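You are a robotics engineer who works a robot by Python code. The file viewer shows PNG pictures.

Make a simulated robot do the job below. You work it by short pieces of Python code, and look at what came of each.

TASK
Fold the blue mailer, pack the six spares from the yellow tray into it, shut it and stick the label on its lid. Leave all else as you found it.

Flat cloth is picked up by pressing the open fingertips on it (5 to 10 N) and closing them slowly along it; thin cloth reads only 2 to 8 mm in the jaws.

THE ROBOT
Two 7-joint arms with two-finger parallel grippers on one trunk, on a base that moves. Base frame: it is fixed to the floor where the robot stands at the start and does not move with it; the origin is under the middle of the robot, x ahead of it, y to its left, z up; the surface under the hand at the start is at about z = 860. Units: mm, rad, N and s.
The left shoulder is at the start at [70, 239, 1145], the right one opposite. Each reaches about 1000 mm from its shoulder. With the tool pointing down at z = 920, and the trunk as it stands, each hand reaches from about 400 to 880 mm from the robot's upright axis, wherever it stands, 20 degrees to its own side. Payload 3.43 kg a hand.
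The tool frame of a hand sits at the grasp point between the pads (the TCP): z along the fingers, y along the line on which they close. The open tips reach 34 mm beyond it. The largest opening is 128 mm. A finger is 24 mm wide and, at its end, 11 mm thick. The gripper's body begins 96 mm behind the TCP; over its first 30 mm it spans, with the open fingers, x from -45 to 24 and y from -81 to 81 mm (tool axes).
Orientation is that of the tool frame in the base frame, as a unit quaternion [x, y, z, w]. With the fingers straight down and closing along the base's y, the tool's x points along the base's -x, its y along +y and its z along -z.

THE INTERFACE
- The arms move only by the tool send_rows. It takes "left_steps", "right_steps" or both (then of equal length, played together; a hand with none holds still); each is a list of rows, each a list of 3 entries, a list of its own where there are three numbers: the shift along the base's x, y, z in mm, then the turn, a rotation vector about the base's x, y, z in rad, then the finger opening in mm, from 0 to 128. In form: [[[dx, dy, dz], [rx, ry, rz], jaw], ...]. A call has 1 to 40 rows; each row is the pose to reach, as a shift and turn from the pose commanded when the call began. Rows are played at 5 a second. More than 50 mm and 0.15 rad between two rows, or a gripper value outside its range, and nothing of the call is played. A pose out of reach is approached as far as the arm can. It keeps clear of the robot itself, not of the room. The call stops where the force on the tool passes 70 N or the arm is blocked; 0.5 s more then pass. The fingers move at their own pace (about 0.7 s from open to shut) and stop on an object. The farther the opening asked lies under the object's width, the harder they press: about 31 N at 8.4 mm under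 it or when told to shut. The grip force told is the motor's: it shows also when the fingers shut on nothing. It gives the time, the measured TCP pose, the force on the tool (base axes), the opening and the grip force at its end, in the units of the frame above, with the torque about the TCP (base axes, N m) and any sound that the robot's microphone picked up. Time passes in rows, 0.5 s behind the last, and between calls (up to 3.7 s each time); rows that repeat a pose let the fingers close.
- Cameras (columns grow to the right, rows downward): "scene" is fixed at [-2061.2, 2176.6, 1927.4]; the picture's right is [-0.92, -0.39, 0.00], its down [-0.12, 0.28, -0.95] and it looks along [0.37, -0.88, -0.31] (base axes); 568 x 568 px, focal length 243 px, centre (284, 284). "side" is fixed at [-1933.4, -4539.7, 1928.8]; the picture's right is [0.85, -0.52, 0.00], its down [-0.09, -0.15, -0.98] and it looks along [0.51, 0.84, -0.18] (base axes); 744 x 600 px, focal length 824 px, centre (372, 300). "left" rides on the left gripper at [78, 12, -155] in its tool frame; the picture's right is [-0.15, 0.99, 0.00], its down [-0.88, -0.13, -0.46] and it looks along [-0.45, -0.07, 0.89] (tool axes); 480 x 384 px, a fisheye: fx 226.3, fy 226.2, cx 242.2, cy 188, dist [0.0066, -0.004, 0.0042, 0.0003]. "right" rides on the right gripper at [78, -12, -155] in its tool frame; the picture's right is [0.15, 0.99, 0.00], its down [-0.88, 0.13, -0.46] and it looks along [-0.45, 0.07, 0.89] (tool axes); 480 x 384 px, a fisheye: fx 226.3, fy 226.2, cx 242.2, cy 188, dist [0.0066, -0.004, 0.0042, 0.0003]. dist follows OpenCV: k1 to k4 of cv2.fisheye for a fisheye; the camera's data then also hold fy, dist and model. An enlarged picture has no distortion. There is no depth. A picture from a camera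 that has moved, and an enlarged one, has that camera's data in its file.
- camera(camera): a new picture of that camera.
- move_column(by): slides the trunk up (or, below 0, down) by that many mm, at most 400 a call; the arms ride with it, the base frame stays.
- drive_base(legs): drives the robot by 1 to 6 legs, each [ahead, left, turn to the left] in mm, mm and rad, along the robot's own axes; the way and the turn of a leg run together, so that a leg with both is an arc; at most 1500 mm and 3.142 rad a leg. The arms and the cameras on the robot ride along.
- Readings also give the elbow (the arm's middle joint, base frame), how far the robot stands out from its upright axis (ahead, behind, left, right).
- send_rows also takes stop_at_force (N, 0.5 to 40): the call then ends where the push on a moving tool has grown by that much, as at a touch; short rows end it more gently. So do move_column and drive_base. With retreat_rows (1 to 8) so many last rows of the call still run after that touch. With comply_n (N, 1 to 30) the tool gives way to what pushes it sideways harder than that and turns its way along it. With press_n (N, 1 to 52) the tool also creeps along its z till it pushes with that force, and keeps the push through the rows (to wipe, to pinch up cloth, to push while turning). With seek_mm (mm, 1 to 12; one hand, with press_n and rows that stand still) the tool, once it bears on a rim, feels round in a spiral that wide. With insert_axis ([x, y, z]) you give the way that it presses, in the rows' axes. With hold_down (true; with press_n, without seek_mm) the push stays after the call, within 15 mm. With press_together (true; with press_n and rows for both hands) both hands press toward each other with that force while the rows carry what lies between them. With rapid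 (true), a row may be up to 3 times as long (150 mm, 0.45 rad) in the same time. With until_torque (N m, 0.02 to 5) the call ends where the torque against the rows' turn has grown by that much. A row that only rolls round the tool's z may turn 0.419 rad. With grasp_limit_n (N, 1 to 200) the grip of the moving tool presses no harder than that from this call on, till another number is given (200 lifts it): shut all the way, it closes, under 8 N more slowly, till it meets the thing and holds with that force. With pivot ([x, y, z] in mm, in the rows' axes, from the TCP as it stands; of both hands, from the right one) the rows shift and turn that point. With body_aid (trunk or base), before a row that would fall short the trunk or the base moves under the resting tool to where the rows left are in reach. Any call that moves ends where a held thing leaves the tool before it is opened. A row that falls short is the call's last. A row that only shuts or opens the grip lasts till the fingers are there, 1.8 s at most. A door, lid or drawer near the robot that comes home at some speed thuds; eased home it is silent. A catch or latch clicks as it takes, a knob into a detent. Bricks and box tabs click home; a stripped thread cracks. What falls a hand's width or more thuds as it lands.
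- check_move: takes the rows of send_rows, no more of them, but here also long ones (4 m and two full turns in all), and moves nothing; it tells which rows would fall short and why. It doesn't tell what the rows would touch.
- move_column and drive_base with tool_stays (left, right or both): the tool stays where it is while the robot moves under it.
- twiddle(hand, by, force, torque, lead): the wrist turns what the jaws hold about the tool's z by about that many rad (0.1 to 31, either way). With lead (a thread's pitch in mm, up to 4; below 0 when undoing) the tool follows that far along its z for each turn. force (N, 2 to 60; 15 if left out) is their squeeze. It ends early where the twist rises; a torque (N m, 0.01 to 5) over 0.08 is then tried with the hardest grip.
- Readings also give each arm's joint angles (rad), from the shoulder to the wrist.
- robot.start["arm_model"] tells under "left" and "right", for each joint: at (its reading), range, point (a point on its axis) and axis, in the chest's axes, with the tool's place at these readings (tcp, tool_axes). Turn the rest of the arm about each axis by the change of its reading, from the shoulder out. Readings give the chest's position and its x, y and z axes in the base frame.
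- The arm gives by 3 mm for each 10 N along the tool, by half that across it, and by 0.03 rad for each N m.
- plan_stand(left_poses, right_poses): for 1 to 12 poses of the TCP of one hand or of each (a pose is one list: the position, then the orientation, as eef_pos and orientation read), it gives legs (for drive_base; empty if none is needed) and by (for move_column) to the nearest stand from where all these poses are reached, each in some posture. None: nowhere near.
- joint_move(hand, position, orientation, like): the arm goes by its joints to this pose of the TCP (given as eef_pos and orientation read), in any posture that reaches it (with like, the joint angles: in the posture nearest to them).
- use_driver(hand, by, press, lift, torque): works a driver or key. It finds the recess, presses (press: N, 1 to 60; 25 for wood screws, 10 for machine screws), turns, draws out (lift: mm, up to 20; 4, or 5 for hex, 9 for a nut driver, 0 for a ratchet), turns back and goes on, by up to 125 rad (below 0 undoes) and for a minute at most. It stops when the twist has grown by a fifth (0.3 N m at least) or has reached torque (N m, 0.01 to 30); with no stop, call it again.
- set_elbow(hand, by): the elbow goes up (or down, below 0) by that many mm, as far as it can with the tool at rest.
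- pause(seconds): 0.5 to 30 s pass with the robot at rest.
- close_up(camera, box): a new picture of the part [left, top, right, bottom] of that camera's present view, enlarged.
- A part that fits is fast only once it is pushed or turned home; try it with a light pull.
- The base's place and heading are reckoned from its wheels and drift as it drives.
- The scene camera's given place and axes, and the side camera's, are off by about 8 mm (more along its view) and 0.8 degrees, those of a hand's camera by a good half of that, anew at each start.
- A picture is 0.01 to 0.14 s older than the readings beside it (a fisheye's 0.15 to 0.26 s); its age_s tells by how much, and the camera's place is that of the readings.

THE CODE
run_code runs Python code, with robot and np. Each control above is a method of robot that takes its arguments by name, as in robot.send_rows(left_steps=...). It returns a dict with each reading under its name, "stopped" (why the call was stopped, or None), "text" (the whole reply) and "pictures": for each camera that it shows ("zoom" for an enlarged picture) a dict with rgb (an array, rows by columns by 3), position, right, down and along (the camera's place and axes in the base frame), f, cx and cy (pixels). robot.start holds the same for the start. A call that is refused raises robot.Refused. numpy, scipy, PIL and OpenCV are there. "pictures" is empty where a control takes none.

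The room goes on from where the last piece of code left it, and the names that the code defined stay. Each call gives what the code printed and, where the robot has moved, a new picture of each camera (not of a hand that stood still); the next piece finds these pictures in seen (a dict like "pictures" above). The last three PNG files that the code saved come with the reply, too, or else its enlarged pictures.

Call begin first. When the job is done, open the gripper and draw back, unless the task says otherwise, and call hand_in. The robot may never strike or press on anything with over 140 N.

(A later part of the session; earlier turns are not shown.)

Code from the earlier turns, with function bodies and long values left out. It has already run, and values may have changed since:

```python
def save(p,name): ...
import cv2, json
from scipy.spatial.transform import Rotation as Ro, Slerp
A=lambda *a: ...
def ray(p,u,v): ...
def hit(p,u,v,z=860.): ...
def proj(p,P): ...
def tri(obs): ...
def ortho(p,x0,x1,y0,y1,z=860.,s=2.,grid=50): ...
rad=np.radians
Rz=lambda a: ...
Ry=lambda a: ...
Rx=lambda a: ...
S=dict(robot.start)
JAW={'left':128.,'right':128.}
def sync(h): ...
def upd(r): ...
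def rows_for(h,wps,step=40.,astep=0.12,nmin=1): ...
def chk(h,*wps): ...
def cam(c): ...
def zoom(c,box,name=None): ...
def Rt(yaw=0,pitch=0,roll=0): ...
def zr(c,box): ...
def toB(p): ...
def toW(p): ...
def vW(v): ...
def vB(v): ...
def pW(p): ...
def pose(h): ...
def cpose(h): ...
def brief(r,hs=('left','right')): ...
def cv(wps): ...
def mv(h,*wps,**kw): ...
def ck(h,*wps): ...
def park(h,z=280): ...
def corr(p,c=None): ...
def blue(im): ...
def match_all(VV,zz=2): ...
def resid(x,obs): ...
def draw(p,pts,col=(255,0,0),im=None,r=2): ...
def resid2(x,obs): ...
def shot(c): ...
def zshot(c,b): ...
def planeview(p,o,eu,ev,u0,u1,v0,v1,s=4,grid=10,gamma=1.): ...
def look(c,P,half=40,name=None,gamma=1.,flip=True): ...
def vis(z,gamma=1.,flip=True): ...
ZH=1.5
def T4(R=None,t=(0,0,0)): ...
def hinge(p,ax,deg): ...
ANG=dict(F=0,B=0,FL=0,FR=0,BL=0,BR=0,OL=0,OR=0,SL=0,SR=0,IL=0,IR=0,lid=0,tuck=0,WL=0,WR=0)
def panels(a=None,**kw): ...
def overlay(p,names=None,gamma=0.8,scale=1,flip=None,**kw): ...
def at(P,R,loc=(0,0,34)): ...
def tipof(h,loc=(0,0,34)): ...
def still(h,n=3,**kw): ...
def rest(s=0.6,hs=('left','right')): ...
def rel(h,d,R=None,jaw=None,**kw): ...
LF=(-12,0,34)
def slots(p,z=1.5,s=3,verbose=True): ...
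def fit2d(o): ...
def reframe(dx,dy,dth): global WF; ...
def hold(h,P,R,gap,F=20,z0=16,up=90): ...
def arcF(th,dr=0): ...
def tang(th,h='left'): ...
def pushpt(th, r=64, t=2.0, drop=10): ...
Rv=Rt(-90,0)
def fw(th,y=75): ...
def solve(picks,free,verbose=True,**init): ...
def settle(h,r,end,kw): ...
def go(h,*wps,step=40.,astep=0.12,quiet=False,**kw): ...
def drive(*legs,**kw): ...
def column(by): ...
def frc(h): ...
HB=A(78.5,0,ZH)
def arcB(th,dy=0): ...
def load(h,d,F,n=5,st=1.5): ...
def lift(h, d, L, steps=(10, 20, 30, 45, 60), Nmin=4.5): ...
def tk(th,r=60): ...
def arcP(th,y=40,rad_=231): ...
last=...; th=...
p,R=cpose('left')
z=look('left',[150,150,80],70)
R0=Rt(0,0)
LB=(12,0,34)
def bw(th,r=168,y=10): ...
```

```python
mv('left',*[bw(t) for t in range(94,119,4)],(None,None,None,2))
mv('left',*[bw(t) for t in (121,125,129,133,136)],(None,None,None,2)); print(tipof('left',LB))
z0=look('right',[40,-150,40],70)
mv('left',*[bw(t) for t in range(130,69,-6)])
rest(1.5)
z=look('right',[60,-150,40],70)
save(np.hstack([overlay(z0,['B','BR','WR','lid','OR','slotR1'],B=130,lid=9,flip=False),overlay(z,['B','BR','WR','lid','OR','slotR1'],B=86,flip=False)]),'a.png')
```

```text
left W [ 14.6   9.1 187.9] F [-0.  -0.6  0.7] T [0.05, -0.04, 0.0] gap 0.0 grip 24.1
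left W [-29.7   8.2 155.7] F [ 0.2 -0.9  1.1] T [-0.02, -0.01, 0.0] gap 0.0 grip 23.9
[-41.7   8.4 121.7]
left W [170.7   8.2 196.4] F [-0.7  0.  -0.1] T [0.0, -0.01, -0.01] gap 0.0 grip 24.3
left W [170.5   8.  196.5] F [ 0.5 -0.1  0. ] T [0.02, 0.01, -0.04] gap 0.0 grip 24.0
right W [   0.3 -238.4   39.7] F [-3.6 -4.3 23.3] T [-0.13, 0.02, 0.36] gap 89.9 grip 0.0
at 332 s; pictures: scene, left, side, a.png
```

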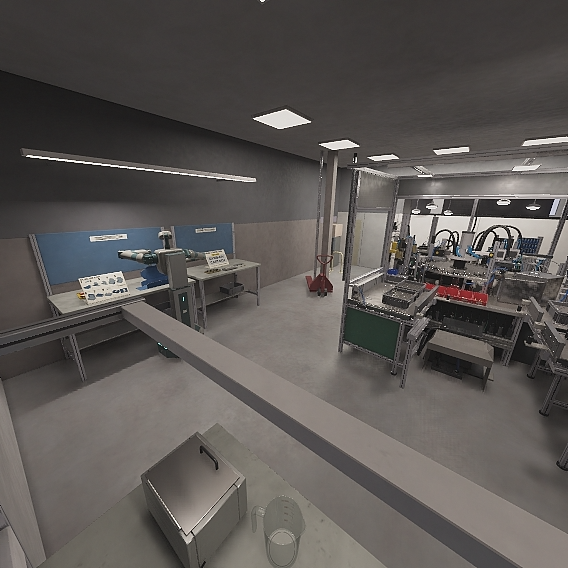

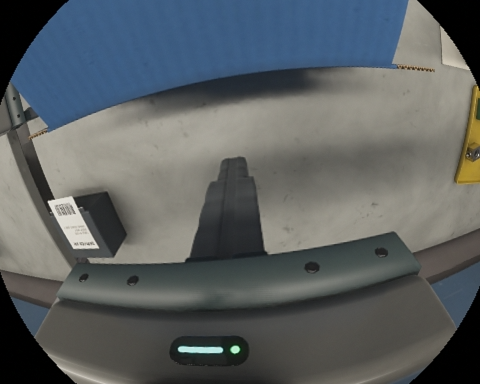

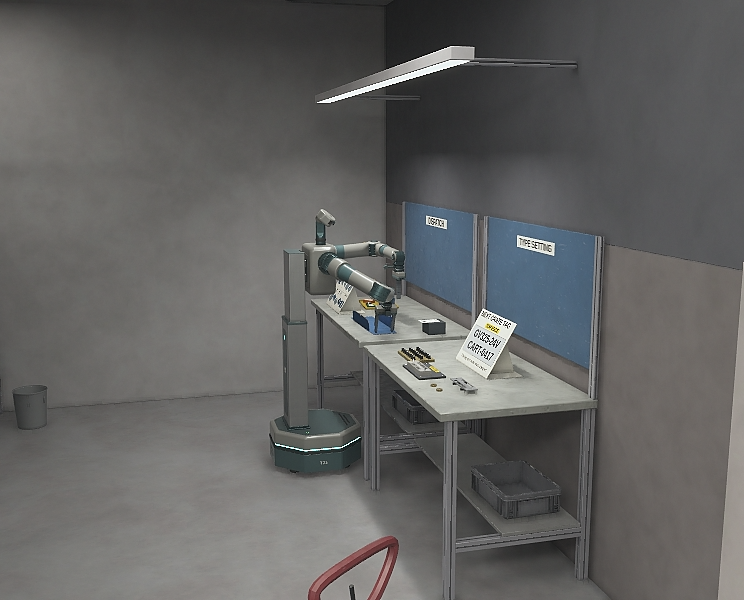

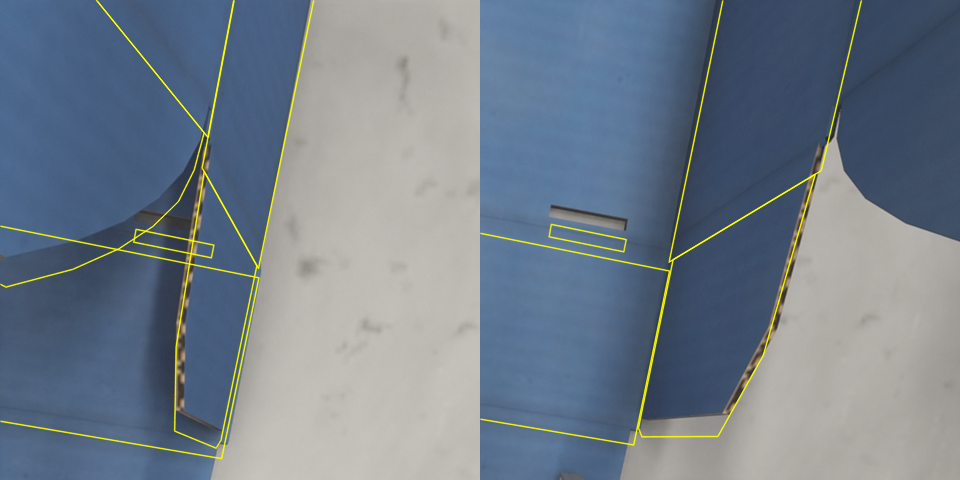

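```python
ANG['B']=87
mv('left',([180,20,330],R0),([60,150,330],Rv,128),([0,200,230],Rv),([0,170,170],Rv),quiet=True)
pl=shot('left'); o=slots(pl); print(o,fit2d(o))
zA=look('left',[-70,140,40],42); zB=look('left',[70,140,50],42); zC=look('left',[85,150,180],60)
save(np.hstack([overlay(z_,flip=False) for z_ in (zA,zB,zC)]),'a.png')
```

```text
[[-41.5 115.5 -43.9 117.5]
 [ 41.5 115.5  39.7 118.3]] (-0.9557822971625094, 2.392558993681604, 0.5890896755847722)
at 338 s; pictures: scene, left, side, a.png
```

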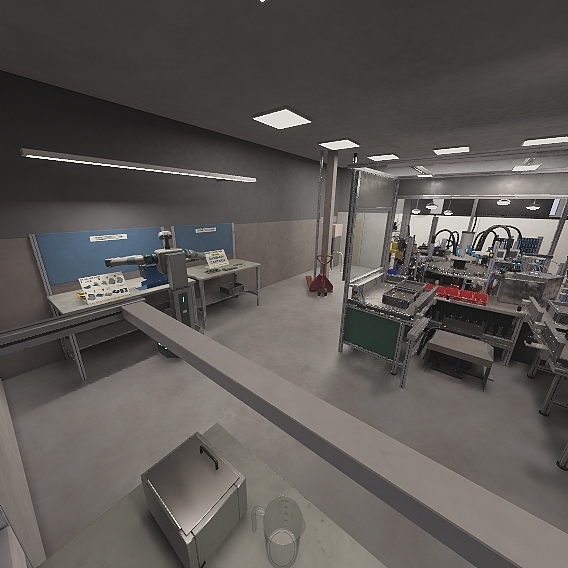

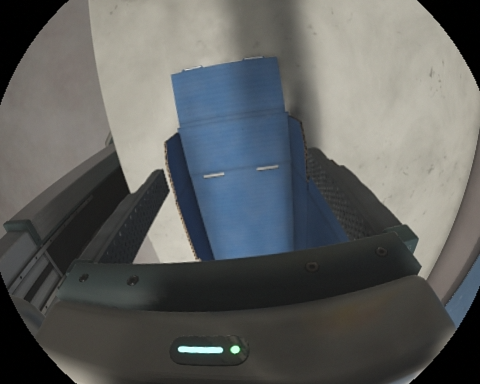

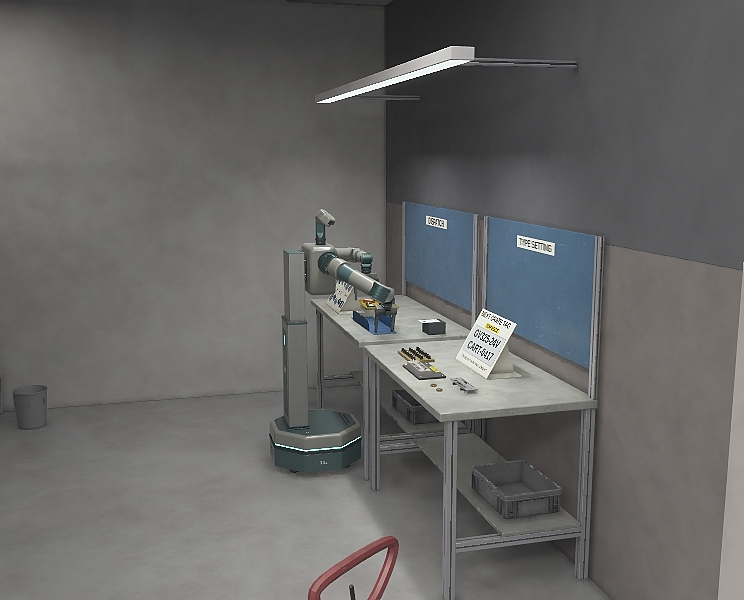

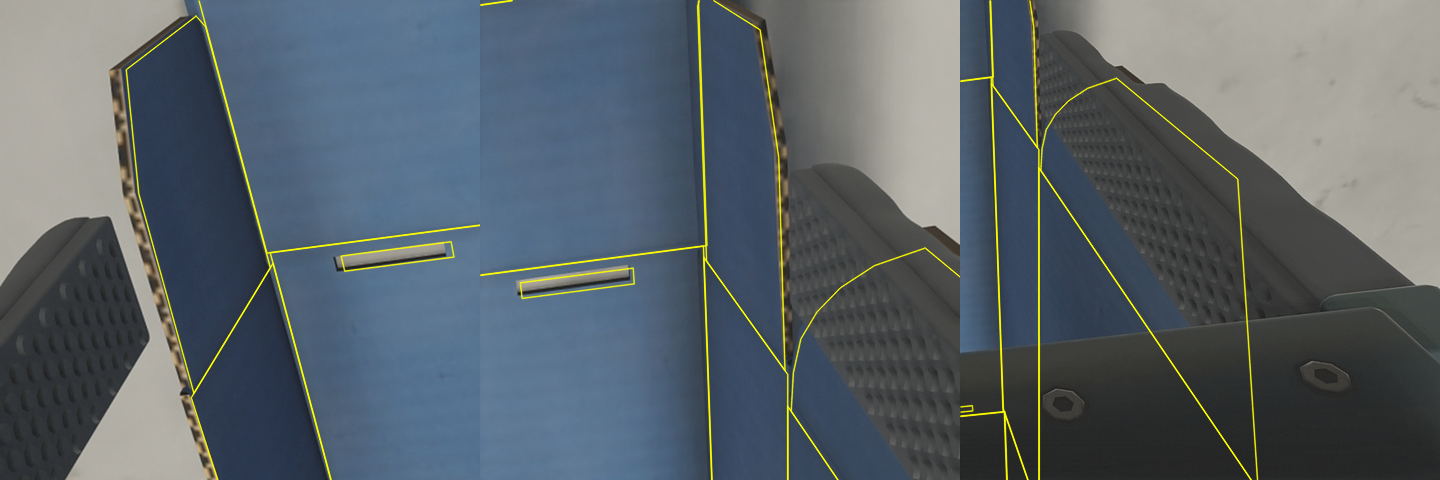

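```python
mv('left',([0,230,190],Rv),([-30,230,330],Rv),quiet=True)
mv('left',([60,-20,400],Rt(0,0),0),quiet=True)
ps=shot('side'); t,R=pose('left'); u,v=proj(ps,t+A(0,0,120))[0]
z=zshot('side',[u-45,v-45,u+45,v+45]); 
a=planeview(z,t,R.apply([-1,0,0]),R.apply([0,0,-1]),-150,150,-60,330,s=2,grid=30,gamma=0.7)
ps=shot('scene'); u,v=proj(ps,t+A(0,0,120))[0]
z=zshot('scene',[u-25,v-25,u+25,v+25]); b=cv2.resize(vis(z,0.7,False),(780,780))
save(np.hstack([a,b]),'a.png'); print(toW(S['left_elbow']),vW(ps['along']) )
```

```text
left W [ -8.2 222.8 236.2] F [-0.1 -0.4  0. ] T [0.02, 0.01, 0.04] gap 128.0 grip 0.0
  >> left hand out of reach, approached as far as the arm can: row 4 (row 4: joint 4 at its end (1 is at the shoulder); short by 25.0 mm and 0.0 rad)
[ 66.1 317.7 603.1] [ 0.8 -0.6 -0.3]
at 343 s; pictures: scene, left, side, a.png
```

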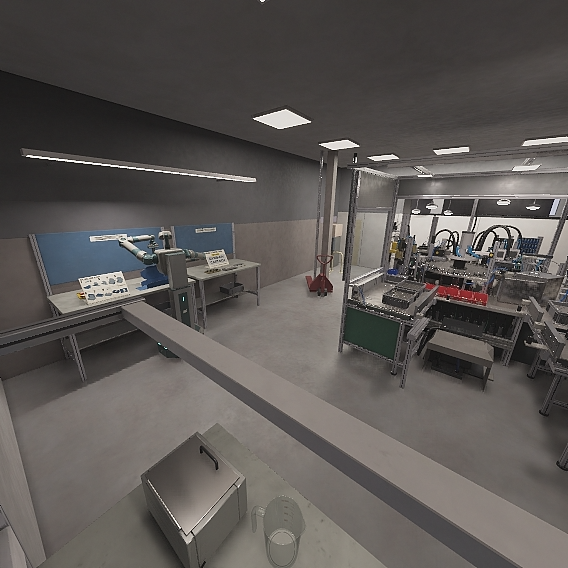

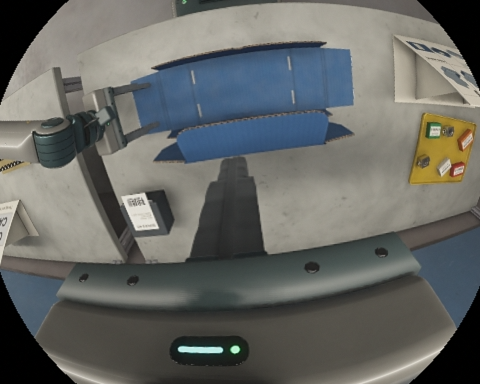

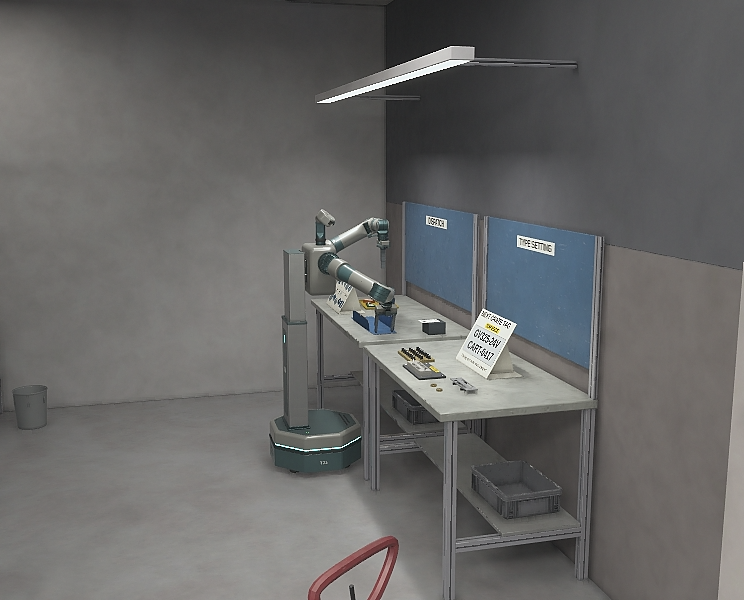

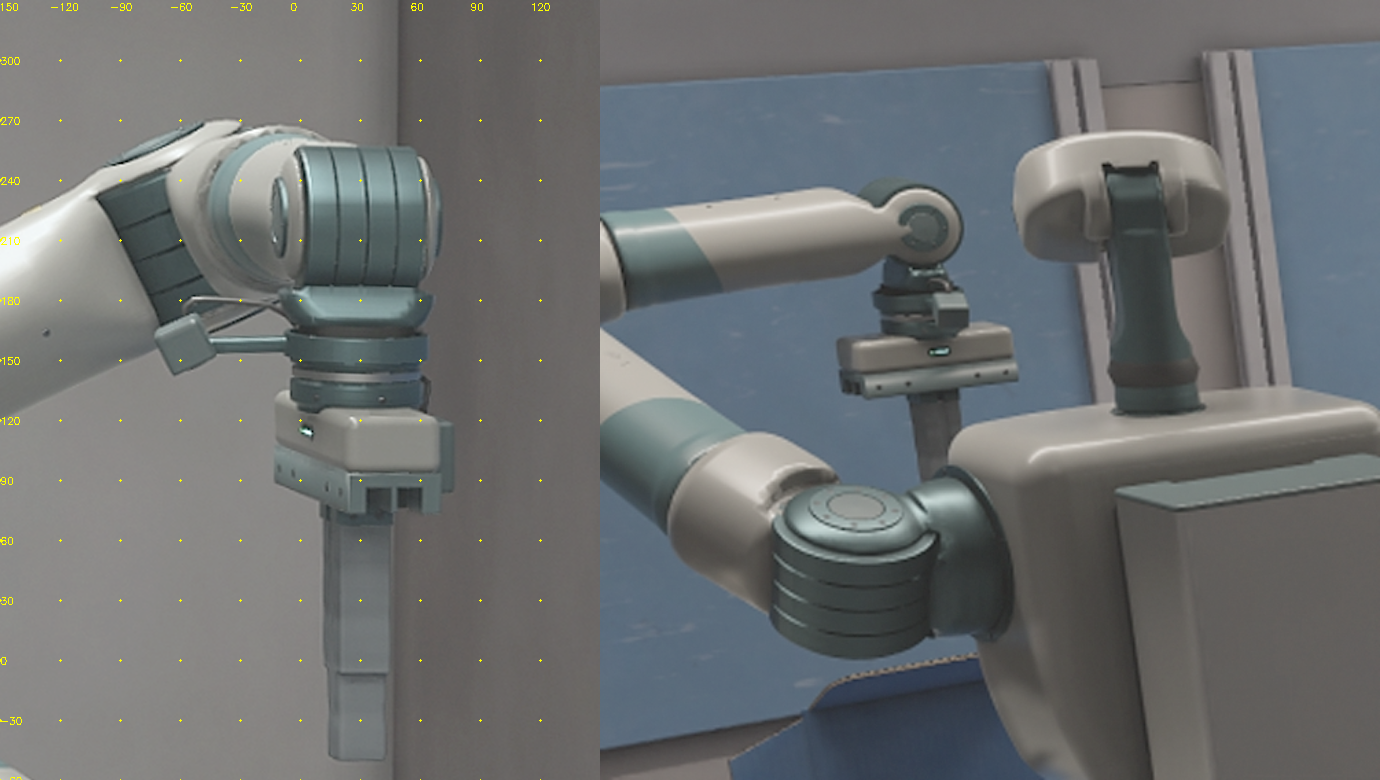

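```python
def boxpts(x0,x1,y0,y1,z0,z1,d=6):
    g=[np.linspace(a,b,max(2,int(abs(b-a)/d)+1)) for a,b in ((x0,x1),(y0,y1),(z0,z1))]
    P=np.stack(np.meshgrid(*g,indexing='ij'),-1); m=np.zeros(P.shape[:3],bool); m[[0,-1]]=1;m[:,[0,-1]]=1;m[:,:,[0,-1]]=1
    return P[m]
def cyl(r,z0,z1): return np.array([[r*np.cos(a),r*np.sin(a),z] for a in np.linspace(0,6.28,24) for z in np.arange(z0,z1,8)])
def handpts(h,g):
    sy=12 if h=='left' else -12; H={}
    for n,s_ in (('f+',1),('f-',-1)):
        H[n]=np.vstack([boxpts(-12,12,s_*g/2,s_*(g/2+11),-9,34,3.5),boxpts(-14,14,s_*g/2,s_*(g/2+16),-92,-9,4.5)])
    H['body']=np.vstack([boxpts(-24,24,-81,81,-138,-90),boxpts(-45,-24,-45,45,-138,-96)])
    H['wrist']=np.vstack([cyl(37,-200,-138),cyl(48,-280,-200)])
    H['cam']=np.vstack([boxpts(70,104,sy-18,sy+18,-190,-153),boxpts(35,70,sy-8,sy+8,-195,-165)])
    return H
def pdist(P,q):
    n=np.cross(q[1]-q[0],q[-1]-q[0]); n/=np.linalg.norm(n); e1=(q[1]-q[0])/np.linalg.norm(q[1]-q[0]); e2=np.cross(n,e1)
    w=(P-q[0])@n; U=np.stack([(P-q[0])@e1,(P-q[0])@e2],1); Q=np.stack([(q-q[0])@e1,(q-q[0])@e2],1)
    dmin=np.full(len(P),1e9); pos=np.ones(len(P),bool); neg=pos.copy()
    for i in range(len(Q)):
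        a,b=Q[i],Q[(i+1)%len(Q)]; e=b-a; t=np.clip((U-a)@e/(e@e),0,1); dmin=np.minimum(dmin,np.linalg.norm(U-a-t[:,None]*e,axis=1))
        c=e[0]*(U[:,1]-a[1])-e[1]*(U[:,0]-a[0]); pos&=c>=0; neg&=c<=0
    dmin[pos|neg]=0
    return np.hypot(dmin,w)-1.5
EXTRA={}
def clear(h,wps,thr=8,skip=(),start=True,show=True,**ang):
    P={k:v for k,v in panels(**ang).items() if not k.startswith('slot') and k not in skip}; P.update(EXTRA)
    p,R=cpose(h); j=JAW[h]; res={}
    for i,w in enumerate(wps):
        q=p if w[0] is None else A(w[0]); Q=R if len(w)<2 or w[1] is None else w[1]; jj=j if len(w)<3 or w[2] is None else w[2]
        rv=(Q*R.inv()).as_rotvec(); n=max(1,int(np.linalg.norm(q-p)/12+np.linalg.norm(rv)/0.08))
        if i==0 and not start: n=1
        H=handpts(h,jj)
        for t in np.arange(1,n+1)/n:
            Ri=Ro.from_rotvec(rv*t)*R; pi=p+(q-p)*t
            for hn,pts in H.items():
                X=Ri.apply(pts)+pi; lo,hi=X.min(0)-thr-2,X.max(0)+thr+2
                if lo[2]+thr+2<thr and res.get((hn,'table'),(99,))[0]>lo[2]+thr+2: res[hn,'table']=(round(float(lo[2]+thr+2),1),i)
                for pn,poly in P.items():
                    if (poly.max(0)<lo).any() or (poly.min(0)>hi).any(): continue
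                    d=float(pdist(X,poly).min())
                    if d<thr and d<res.get((hn,pn),(99,))[0]: res[hn,pn]=(round(d,1),i)
        p,R,j=q,Q,jj
    if show: print('clear',h,{a+'/'+b:v for (a,b),v in res.items()})
    return res
def smv(h,*wps,thr=6,skip=(),**kw):
    res=clear(h,wps,thr,skip,show=False)
    if res: raise Exception('too close '+str(res))
    kw.setdefault('quiet',True)
    return mv(h,*wps,**kw)
ANG.update(B=85.5,F=86)
smv('left',([150,10,330],R0,0),(at([125,10,170],R0,LB),R0))
mv('left',*[bw(t) for t in range(82,139,4)],bw(140),(None,None,None,2)); print(tipof('left',LB))
mv('left',*[bw(t) for t in range(134,73,-6)],quiet=True)
ANG['B']=88
def fw(th,y=10): 
    d,z=pushpt(th); return (at([-78.5-d,y+20,z],R0,LF),R0)
smv('left',([150,10,330],R0),([0,-10,340],R0))
ck('left',([-60,-10,300],R0),([-110,0,200],R0),(at([-100,30,64],R0,LF),R0),fw(100),fw(136))
```

```text
left W [-35.3  11.1 147.7] F [ 0.3 -0.8  1.4] T [-0.02, -0.05, 0.03] gap 0.0 grip 22.7
[-47.1  11.1 113.6]
left hand would fall short: row 2, 3 (row 2: joint 4 at its end (1 is at the shoulder); short by 8.0 mm and 0.0 rad; another posture of the arm reaches the last pose; with body_aid the robot looks for a place from which the rows are in reach)
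at 354 s; pictures: scene, left, side
```

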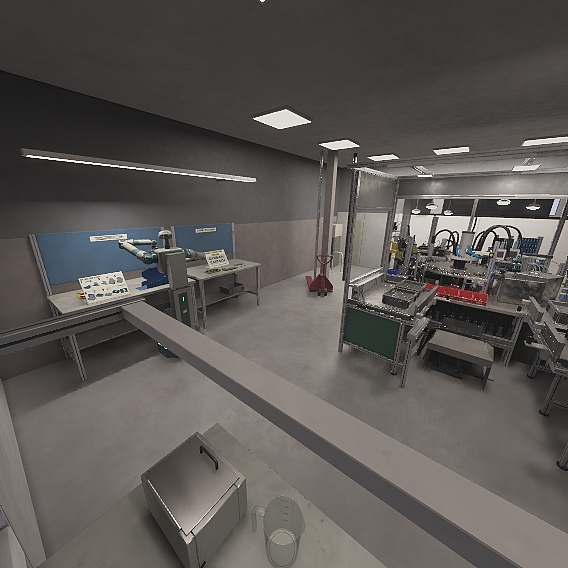

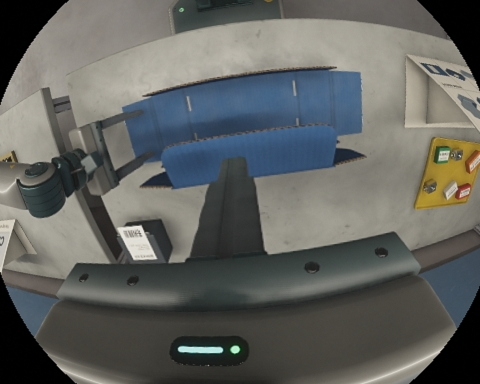

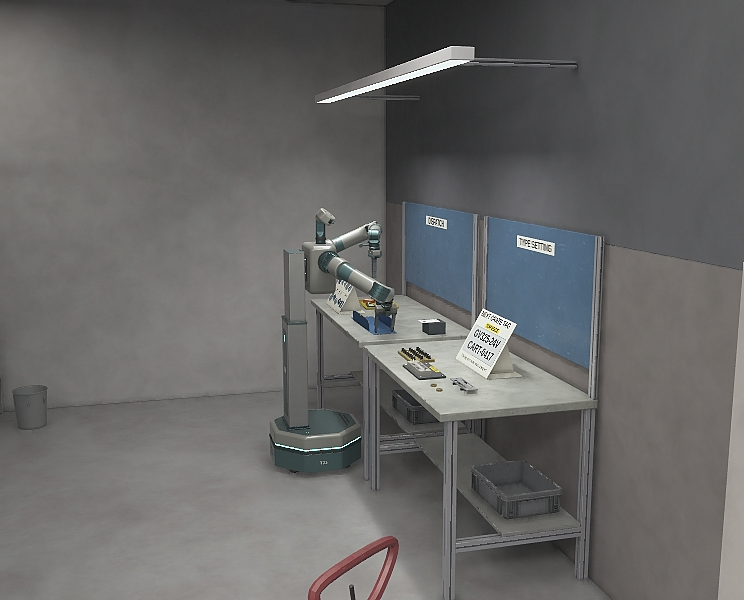

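```python
rel('right',[0,-40,110],quiet=True); still('right',1,quiet=True)
smv('right',([0,-290,200],Rt(-90,0)))
drive([-160,0,0])
smv('left',([-40,20,320],Rt(0,0),128),([-60,20,220],Rt(0,0)))
smv('right',([0,-250,200],Rt(-90,-20),90))
pl=shot('left'); o=slots(pl); print(o,fit2d(o)); pr=shot('right'); o2=slots(pr); print(o2,fit2d(o2))
```

```text
chest [-547.2   -9.7  438.7] [184.5, 4.2, -0.287] None
[[ -41.5 -115.5  -42.  -114.9]
 [ -41.5  115.5  -43.1  115.7]
 [  41.5 -115.5   43.1 -114.5]
 [  41.5  115.5   40.7  116.2]] (-0.3508584025625794, 0.6051337197924056, 0.4193703461065929)
[[ -41.5 -115.5  -40.9 -110.2]
 [  41.5 -115.5   43.6 -109.2]] (-0.032559020770972724, 5.8222290751825625, 0.691278002141337)
at 363 s; pictures: scene, right, left, side
```

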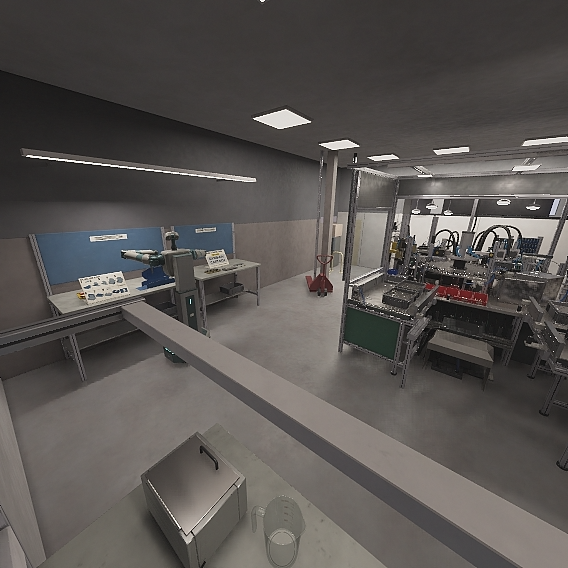

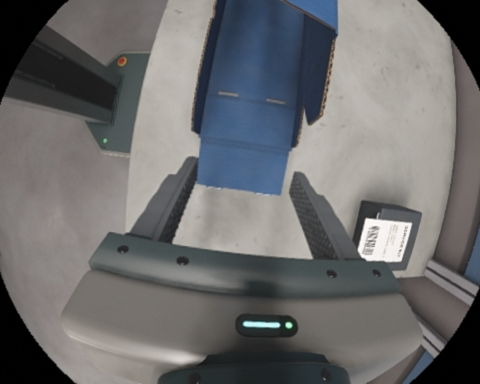

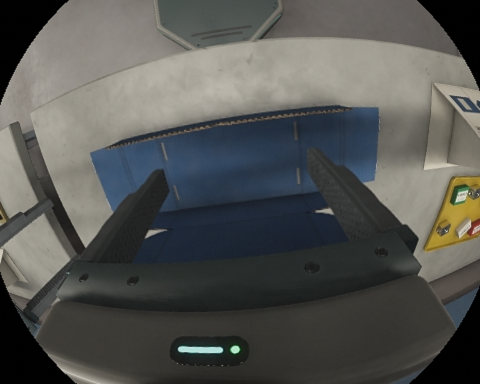

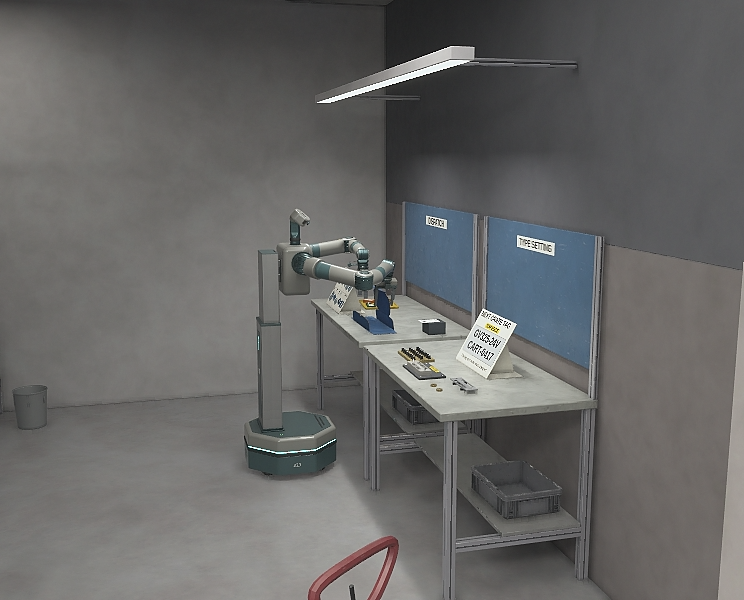

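```python
reframe(-0.3,1.5,0.45)
hold('right',[0,-228],Rt(-90,-20),90,F=25,up=140)
smv('left',([-110,0,200],R0,0),(at([-105,0,64],R0,LF),R0))
mv('left',*[fw(t,-20) for t in range(85,136,5)],fw(136,-20),(None,None,None,2)); print(tipof('left',LF))
mv('left',*[fw(t,-20) for t in range(130,69,-10)],quiet=True)
ANG['F']=88
smv('left',([-115,0,180],R0),([-60,190,200],Rv,60),([-10,200,190],Rv,60))
pl=shot('left'); o=slots(pl); print(o,fit2d(o))
zA=look('left',[-70,140,40],42); zB=look('left',[70,140,50],42); zC=look('left',[85,150,160],60)
save(np.hstack([overlay(z_,flip=False) for z_ in (zA,zB,zC)]),'a.png')
```

```text
frame [ 715.7 -136.1  860. ] -15.0
right W [   1.  -242.1   45.6] F [0.4 0.5 0.4] T [0.0, -0.01, 0.03] gap 89.7 grip 0.0
right W [   2.8 -241.6   39.1] F [-0.5 -0.   1.4] T [-0.02, 0.05, 0.01] gap 89.7 grip 0.2
STOPPED stopped in row 6 (right hand): the force on the tool changed by as much as was asked; the commanded pose now lies on the row's line, as far along as the tool got
right W [   2.8 -241.4   38.6] F [-4.5 -6.8 26.4] T [-0.24, 0.24, 0.08] gap 89.7 grip 0.1
left W [-46.3   1.1  80.5] F [-2.4 -0.1  2.7] T [0.0, 0.07, -0.01] gap 0.0 grip 22.5
[-34.3   1.1  46.5]
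[[-41.5 115.5 -36.5 117.4]] (4.989010989010993, 1.8844322344322393, 0.0)
at 381 s; pictures: scene, right, left, side, a.png
```

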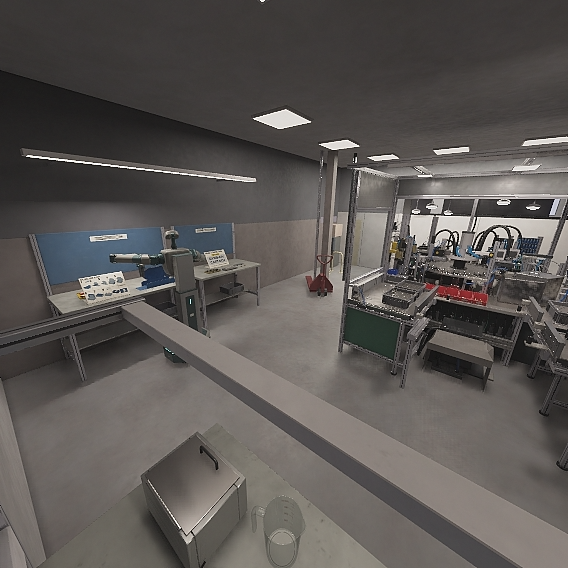

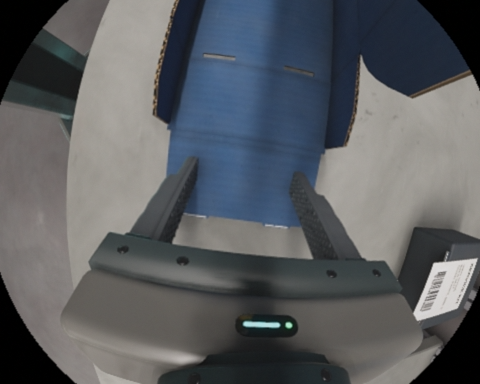

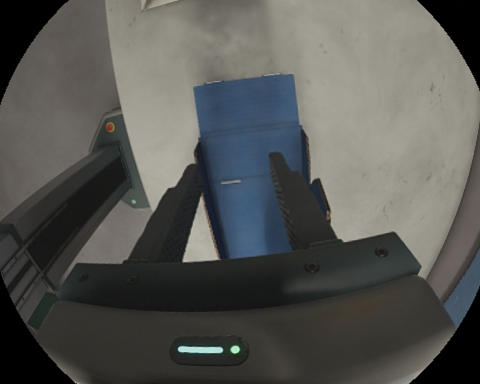

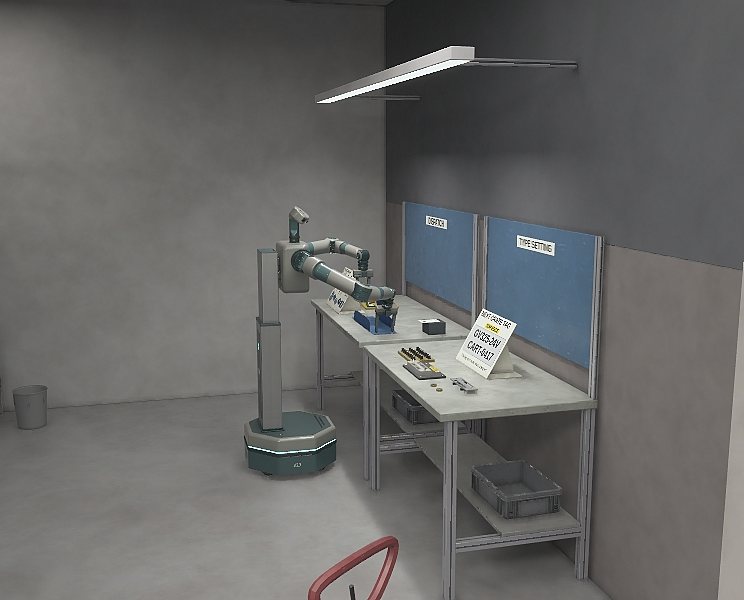

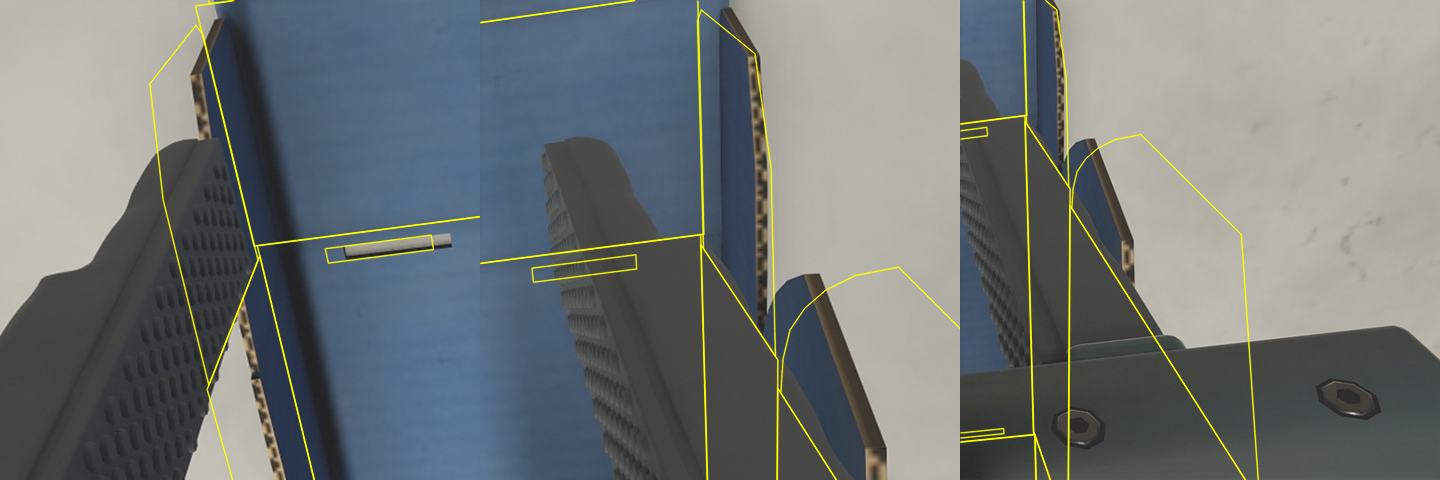

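```python
solve([(zA,255,379,'F',2),(zA,196,74,'FL',3),(zA,345,248,'slotL0',2),(zA,450,235,'slotL0',3),(zB,754-480,54,'BL',3),(zB,812-480,274,'WL',6),(zB,876-480,450,'WL',7)],['dx','dy','F','B','lid'])
smv('left',([0,260,200],Rt(-90,20),128))
zA=look('left',[0,140,40],60); zC=look('left',[60,130,160],60)
save(np.hstack([overlay(z_,flip=False,F=93,B=94,lid=3) for z_ in (zA,zC)]),'a.png')
```

```text
{'dx': 6.2, 'dy': 0.3, 'F': 93.2, 'B': 94.5, 'lid': 4.4} res [ 1.4  2.8 -0.9  1.8 -0.7 -3.   0.4 -3.8 -0.7 -1.8  0.8 -0.1 -0.3  1.9]
at 382 s; pictures: scene, left, side, a.png
```

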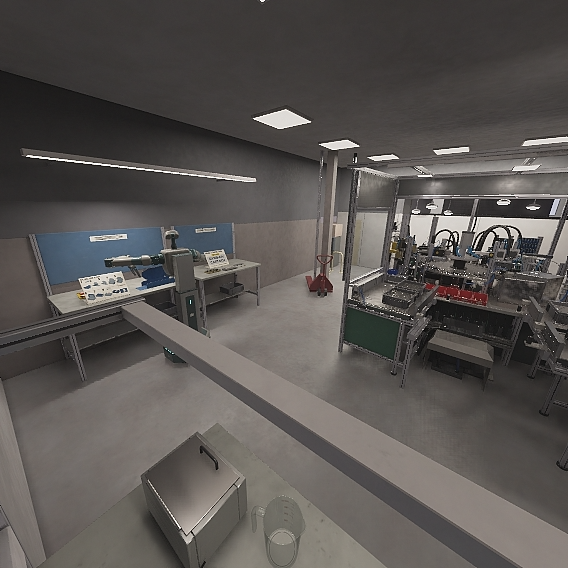

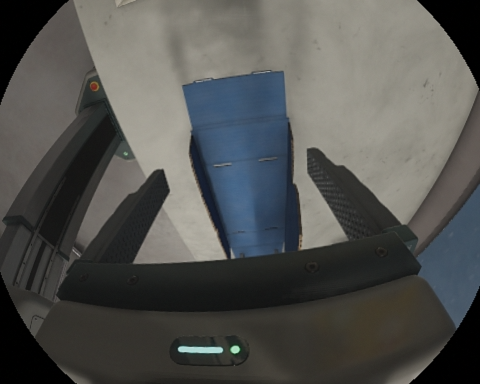

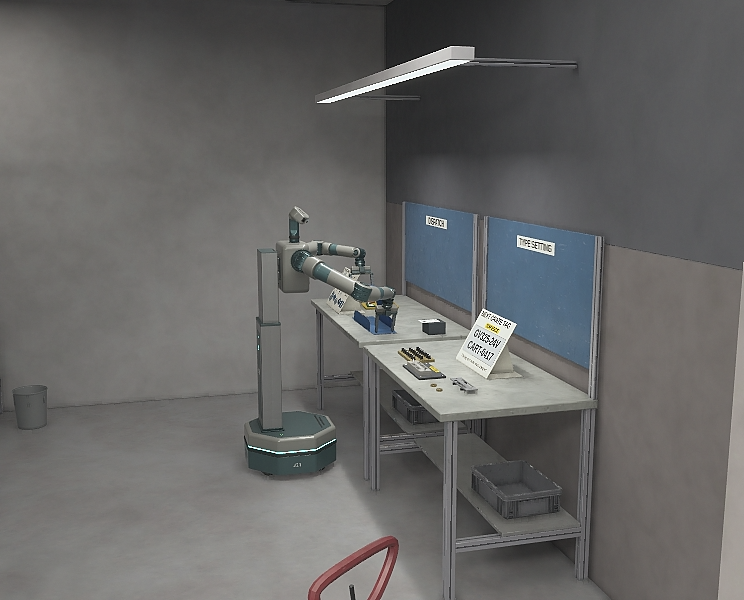

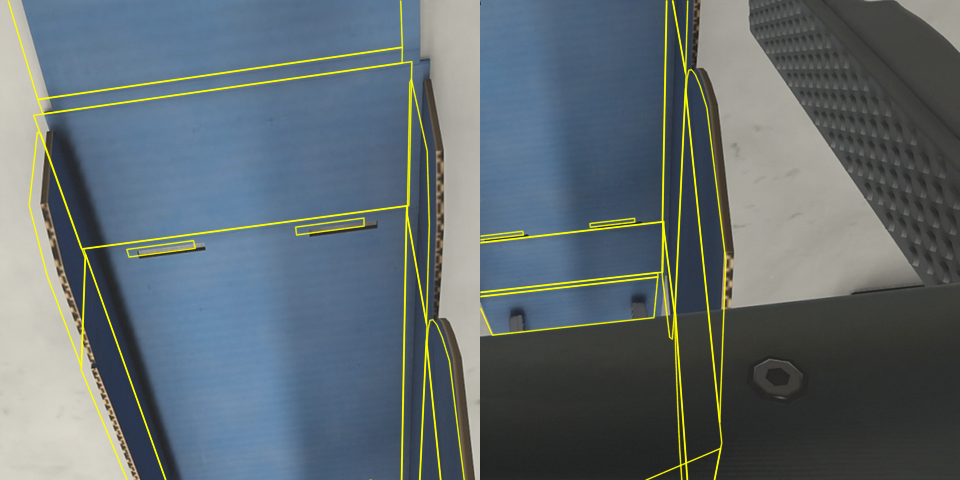

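```python
reframe(5,0.5,0)
ANG.update(F=93,B=94.5,lid=4)
def bo(th,r=190,y=130):
    a=rad(th); return (at([78.5+r*np.cos(a)-2*np.sin(a),y,ZH+r*np.sin(a)+2*np.cos(a)],R0,LF),R0)
def fo(th,r=62,y=20):
    a=rad(th); return (at([-78.5-r*np.cos(a)+2*np.sin(a),y,ZH+r*np.sin(a)+2*np.cos(a)],R0,LB),R0)
def survey(show=True):
    global zA,zC,pl
    pl=shot('left'); o=slots(pl); 
    if len(o)>1: print('slots',np.round(fit2d(o),1),len(o))
    zA=look('left',[0,140,40],55); zC=look('left',[75,140,130],50)
    save(np.hstack([overlay(z_,flip=False) for z_ in (zA,zC)]),'a.png')
smv('left',([-40,200,230],R0,0),(at([10,135,190],R0,LF),R0))
mv('left',*[bo(t) for t in range(104,61,-6)],(None,None,None,2)); print(tipof('left',LF))
mv('left',*[bo(t) for t in range(68,111,7)],quiet=True)
smv('left',([-30,150,225],R0),([-60,60,150],R0),(at([-55,20,64],R0,LB),R0))
mv('left',*[fo(t) for t in range(100,61,-6)],(None,None,None,2)); print(tipof('left',LB))
mv('left',*[fo(t) for t in range(70,111,8)],quiet=True)
smv('left',([-60,40,160],R0),([-50,200,200],Rt(-60,10)),([0,260,200],Rt(-90,20),128))
ANG.update(F=90,B=90,lid=0); survey()
```

```text
frame [ 720.7 -136.9  860. ] -15.0
left W [155.5 129.1 205.7] F [-0.3  0.5  0. ] T [0.02, 0.01, -0.02] gap 0.0 grip 22.3
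[167.4 129.1 171.7]
Traceback (most recent call last):
  File "code49", line 17, in <module>
    smv('left',([-30,150,225],R0),([-60,60,150],R0),(at([-55,20,64],R0,LB),R0))
    ~~~^^^^^^^^^^^^^^^^^^^^^^^^^^^^^^^^^^^^^^^^^^^^^^^^^^^^^^^^^^^^^^^^^^^^^^^^
  File "code45", line 47, in smv
    if res: raise Exception('too close '+str(res))
            ^^^^^^^^^^^^^^^^^^^^^^^^^^^^^^^^^^^^^^
Exception: too close {('body', 'tuck'): (-1.3, 2), ('wrist', 'tuck'): (1.3, 2)}
at 390 s; pictures: scene, left, side
```

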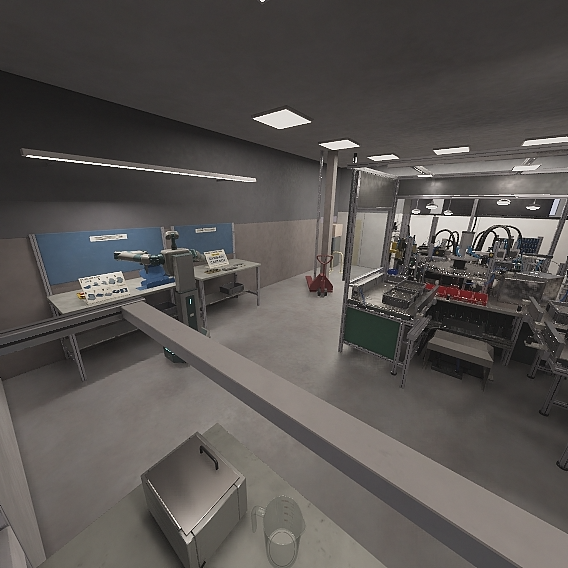

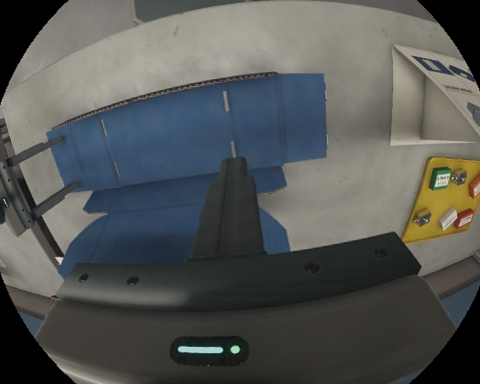

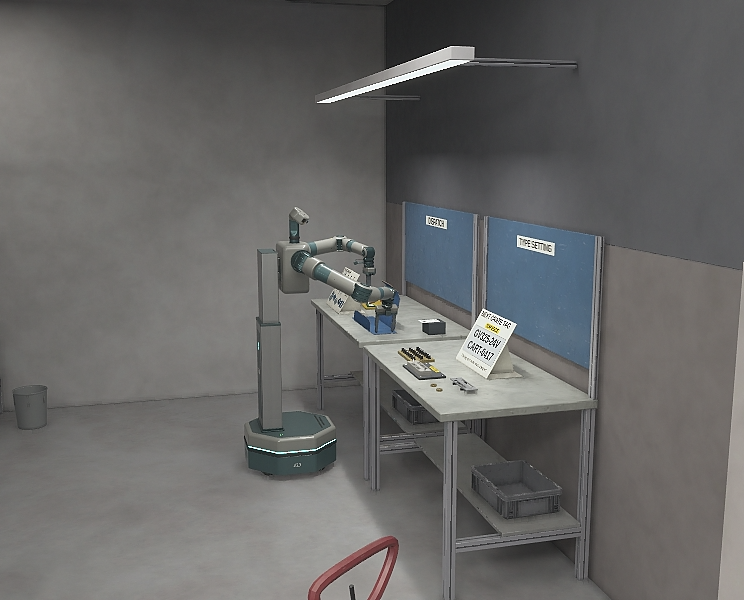

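```python
smv('left',([-20,200,225],R0),([0,260,200],Rt(-90,20),128))
ANG.update(F=93,B=85,lid=0); survey()
```

```text
slots [-1.7 -0.6 -0.2] 2
at 394 s; pictures: scene, left, side, a.png
```

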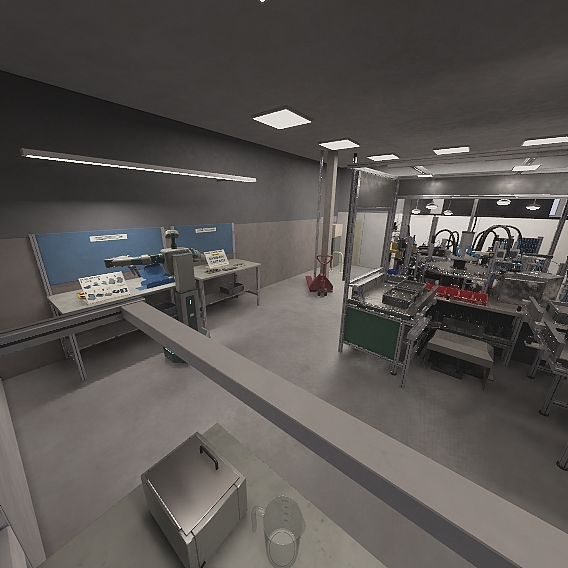

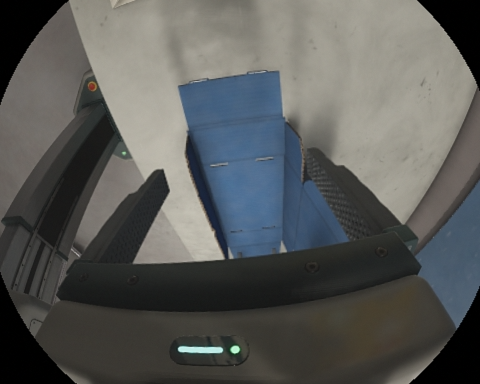

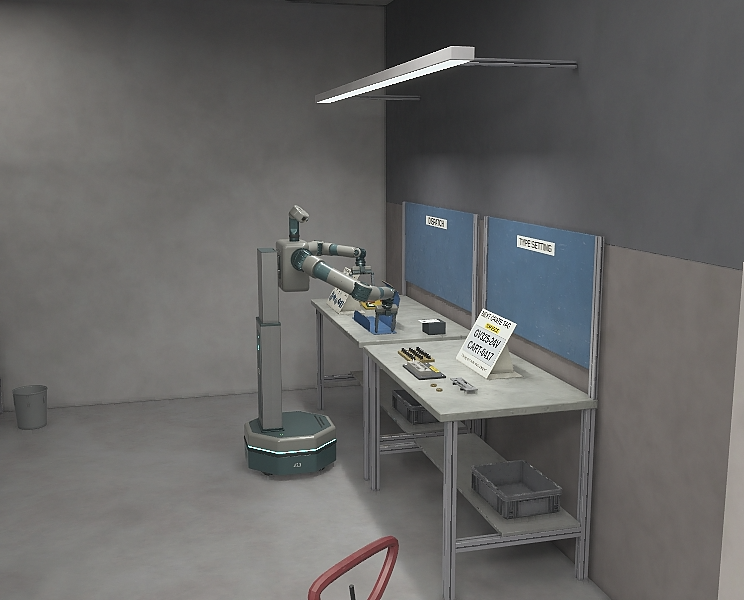

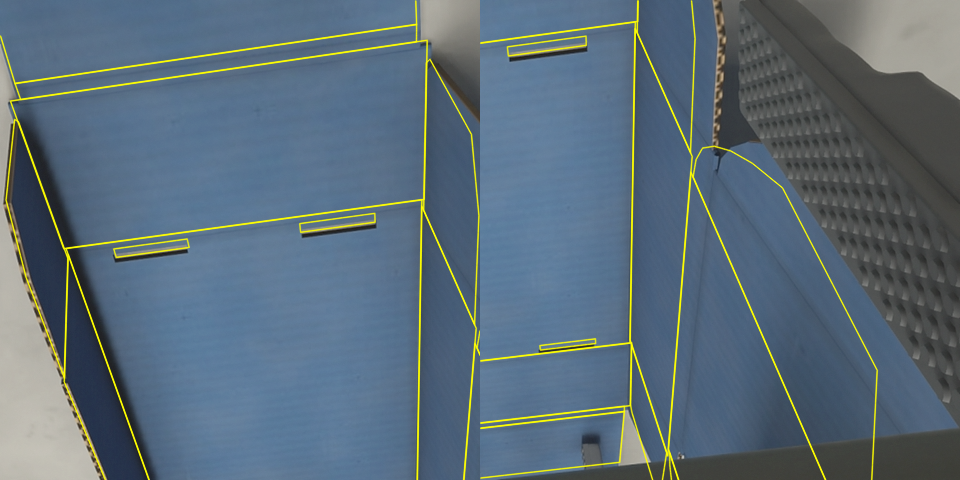

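```python
solve([(zC,716-480,152,'B',2),(zC,507-480,55,'slotL1',0),(zA,66,382,'F',2)],['dx','dy','F','B'])
ANG.update(B=77.5)
smv('left',([0,220,230],R0,0),([60,200,330],R0),([160,10,330],R0),(at([155,10,170],R0,LB),R0))
mv('left',*[bw(t) for t in range(72,97,3)],(None,None,None,2)); print(tipof('left',LB))
z0=look('right',[70,-150,40],60)
mv('left',*[bw(t) for t in range(94,71,-2)],quiet=True)
z=look('right',[70,-150,40],60)
save(np.hstack([overlay(z0,['B','BR','WR','lid','OR','slotR1'],B=95,flip=False),overlay(z,['B','BR','WR','lid','OR','slotR1'],B=88,flip=False)]),'a.png')
```

```text
{'dx': -0.2, 'dy': -0.5, 'F': 93.7, 'B': 77.9} res [-0.3 -1.1  0.4  1.4 -0.  -0.3]
left W [ 75.   10.6 202.2] F [-0.5 -0.  -0.5] T [-0.01, -0.0, 0.0] gap 0.0 grip 22.5
[ 62.9  10.5 168.2]
at 406 s; pictures: scene, left, side, a.png
```

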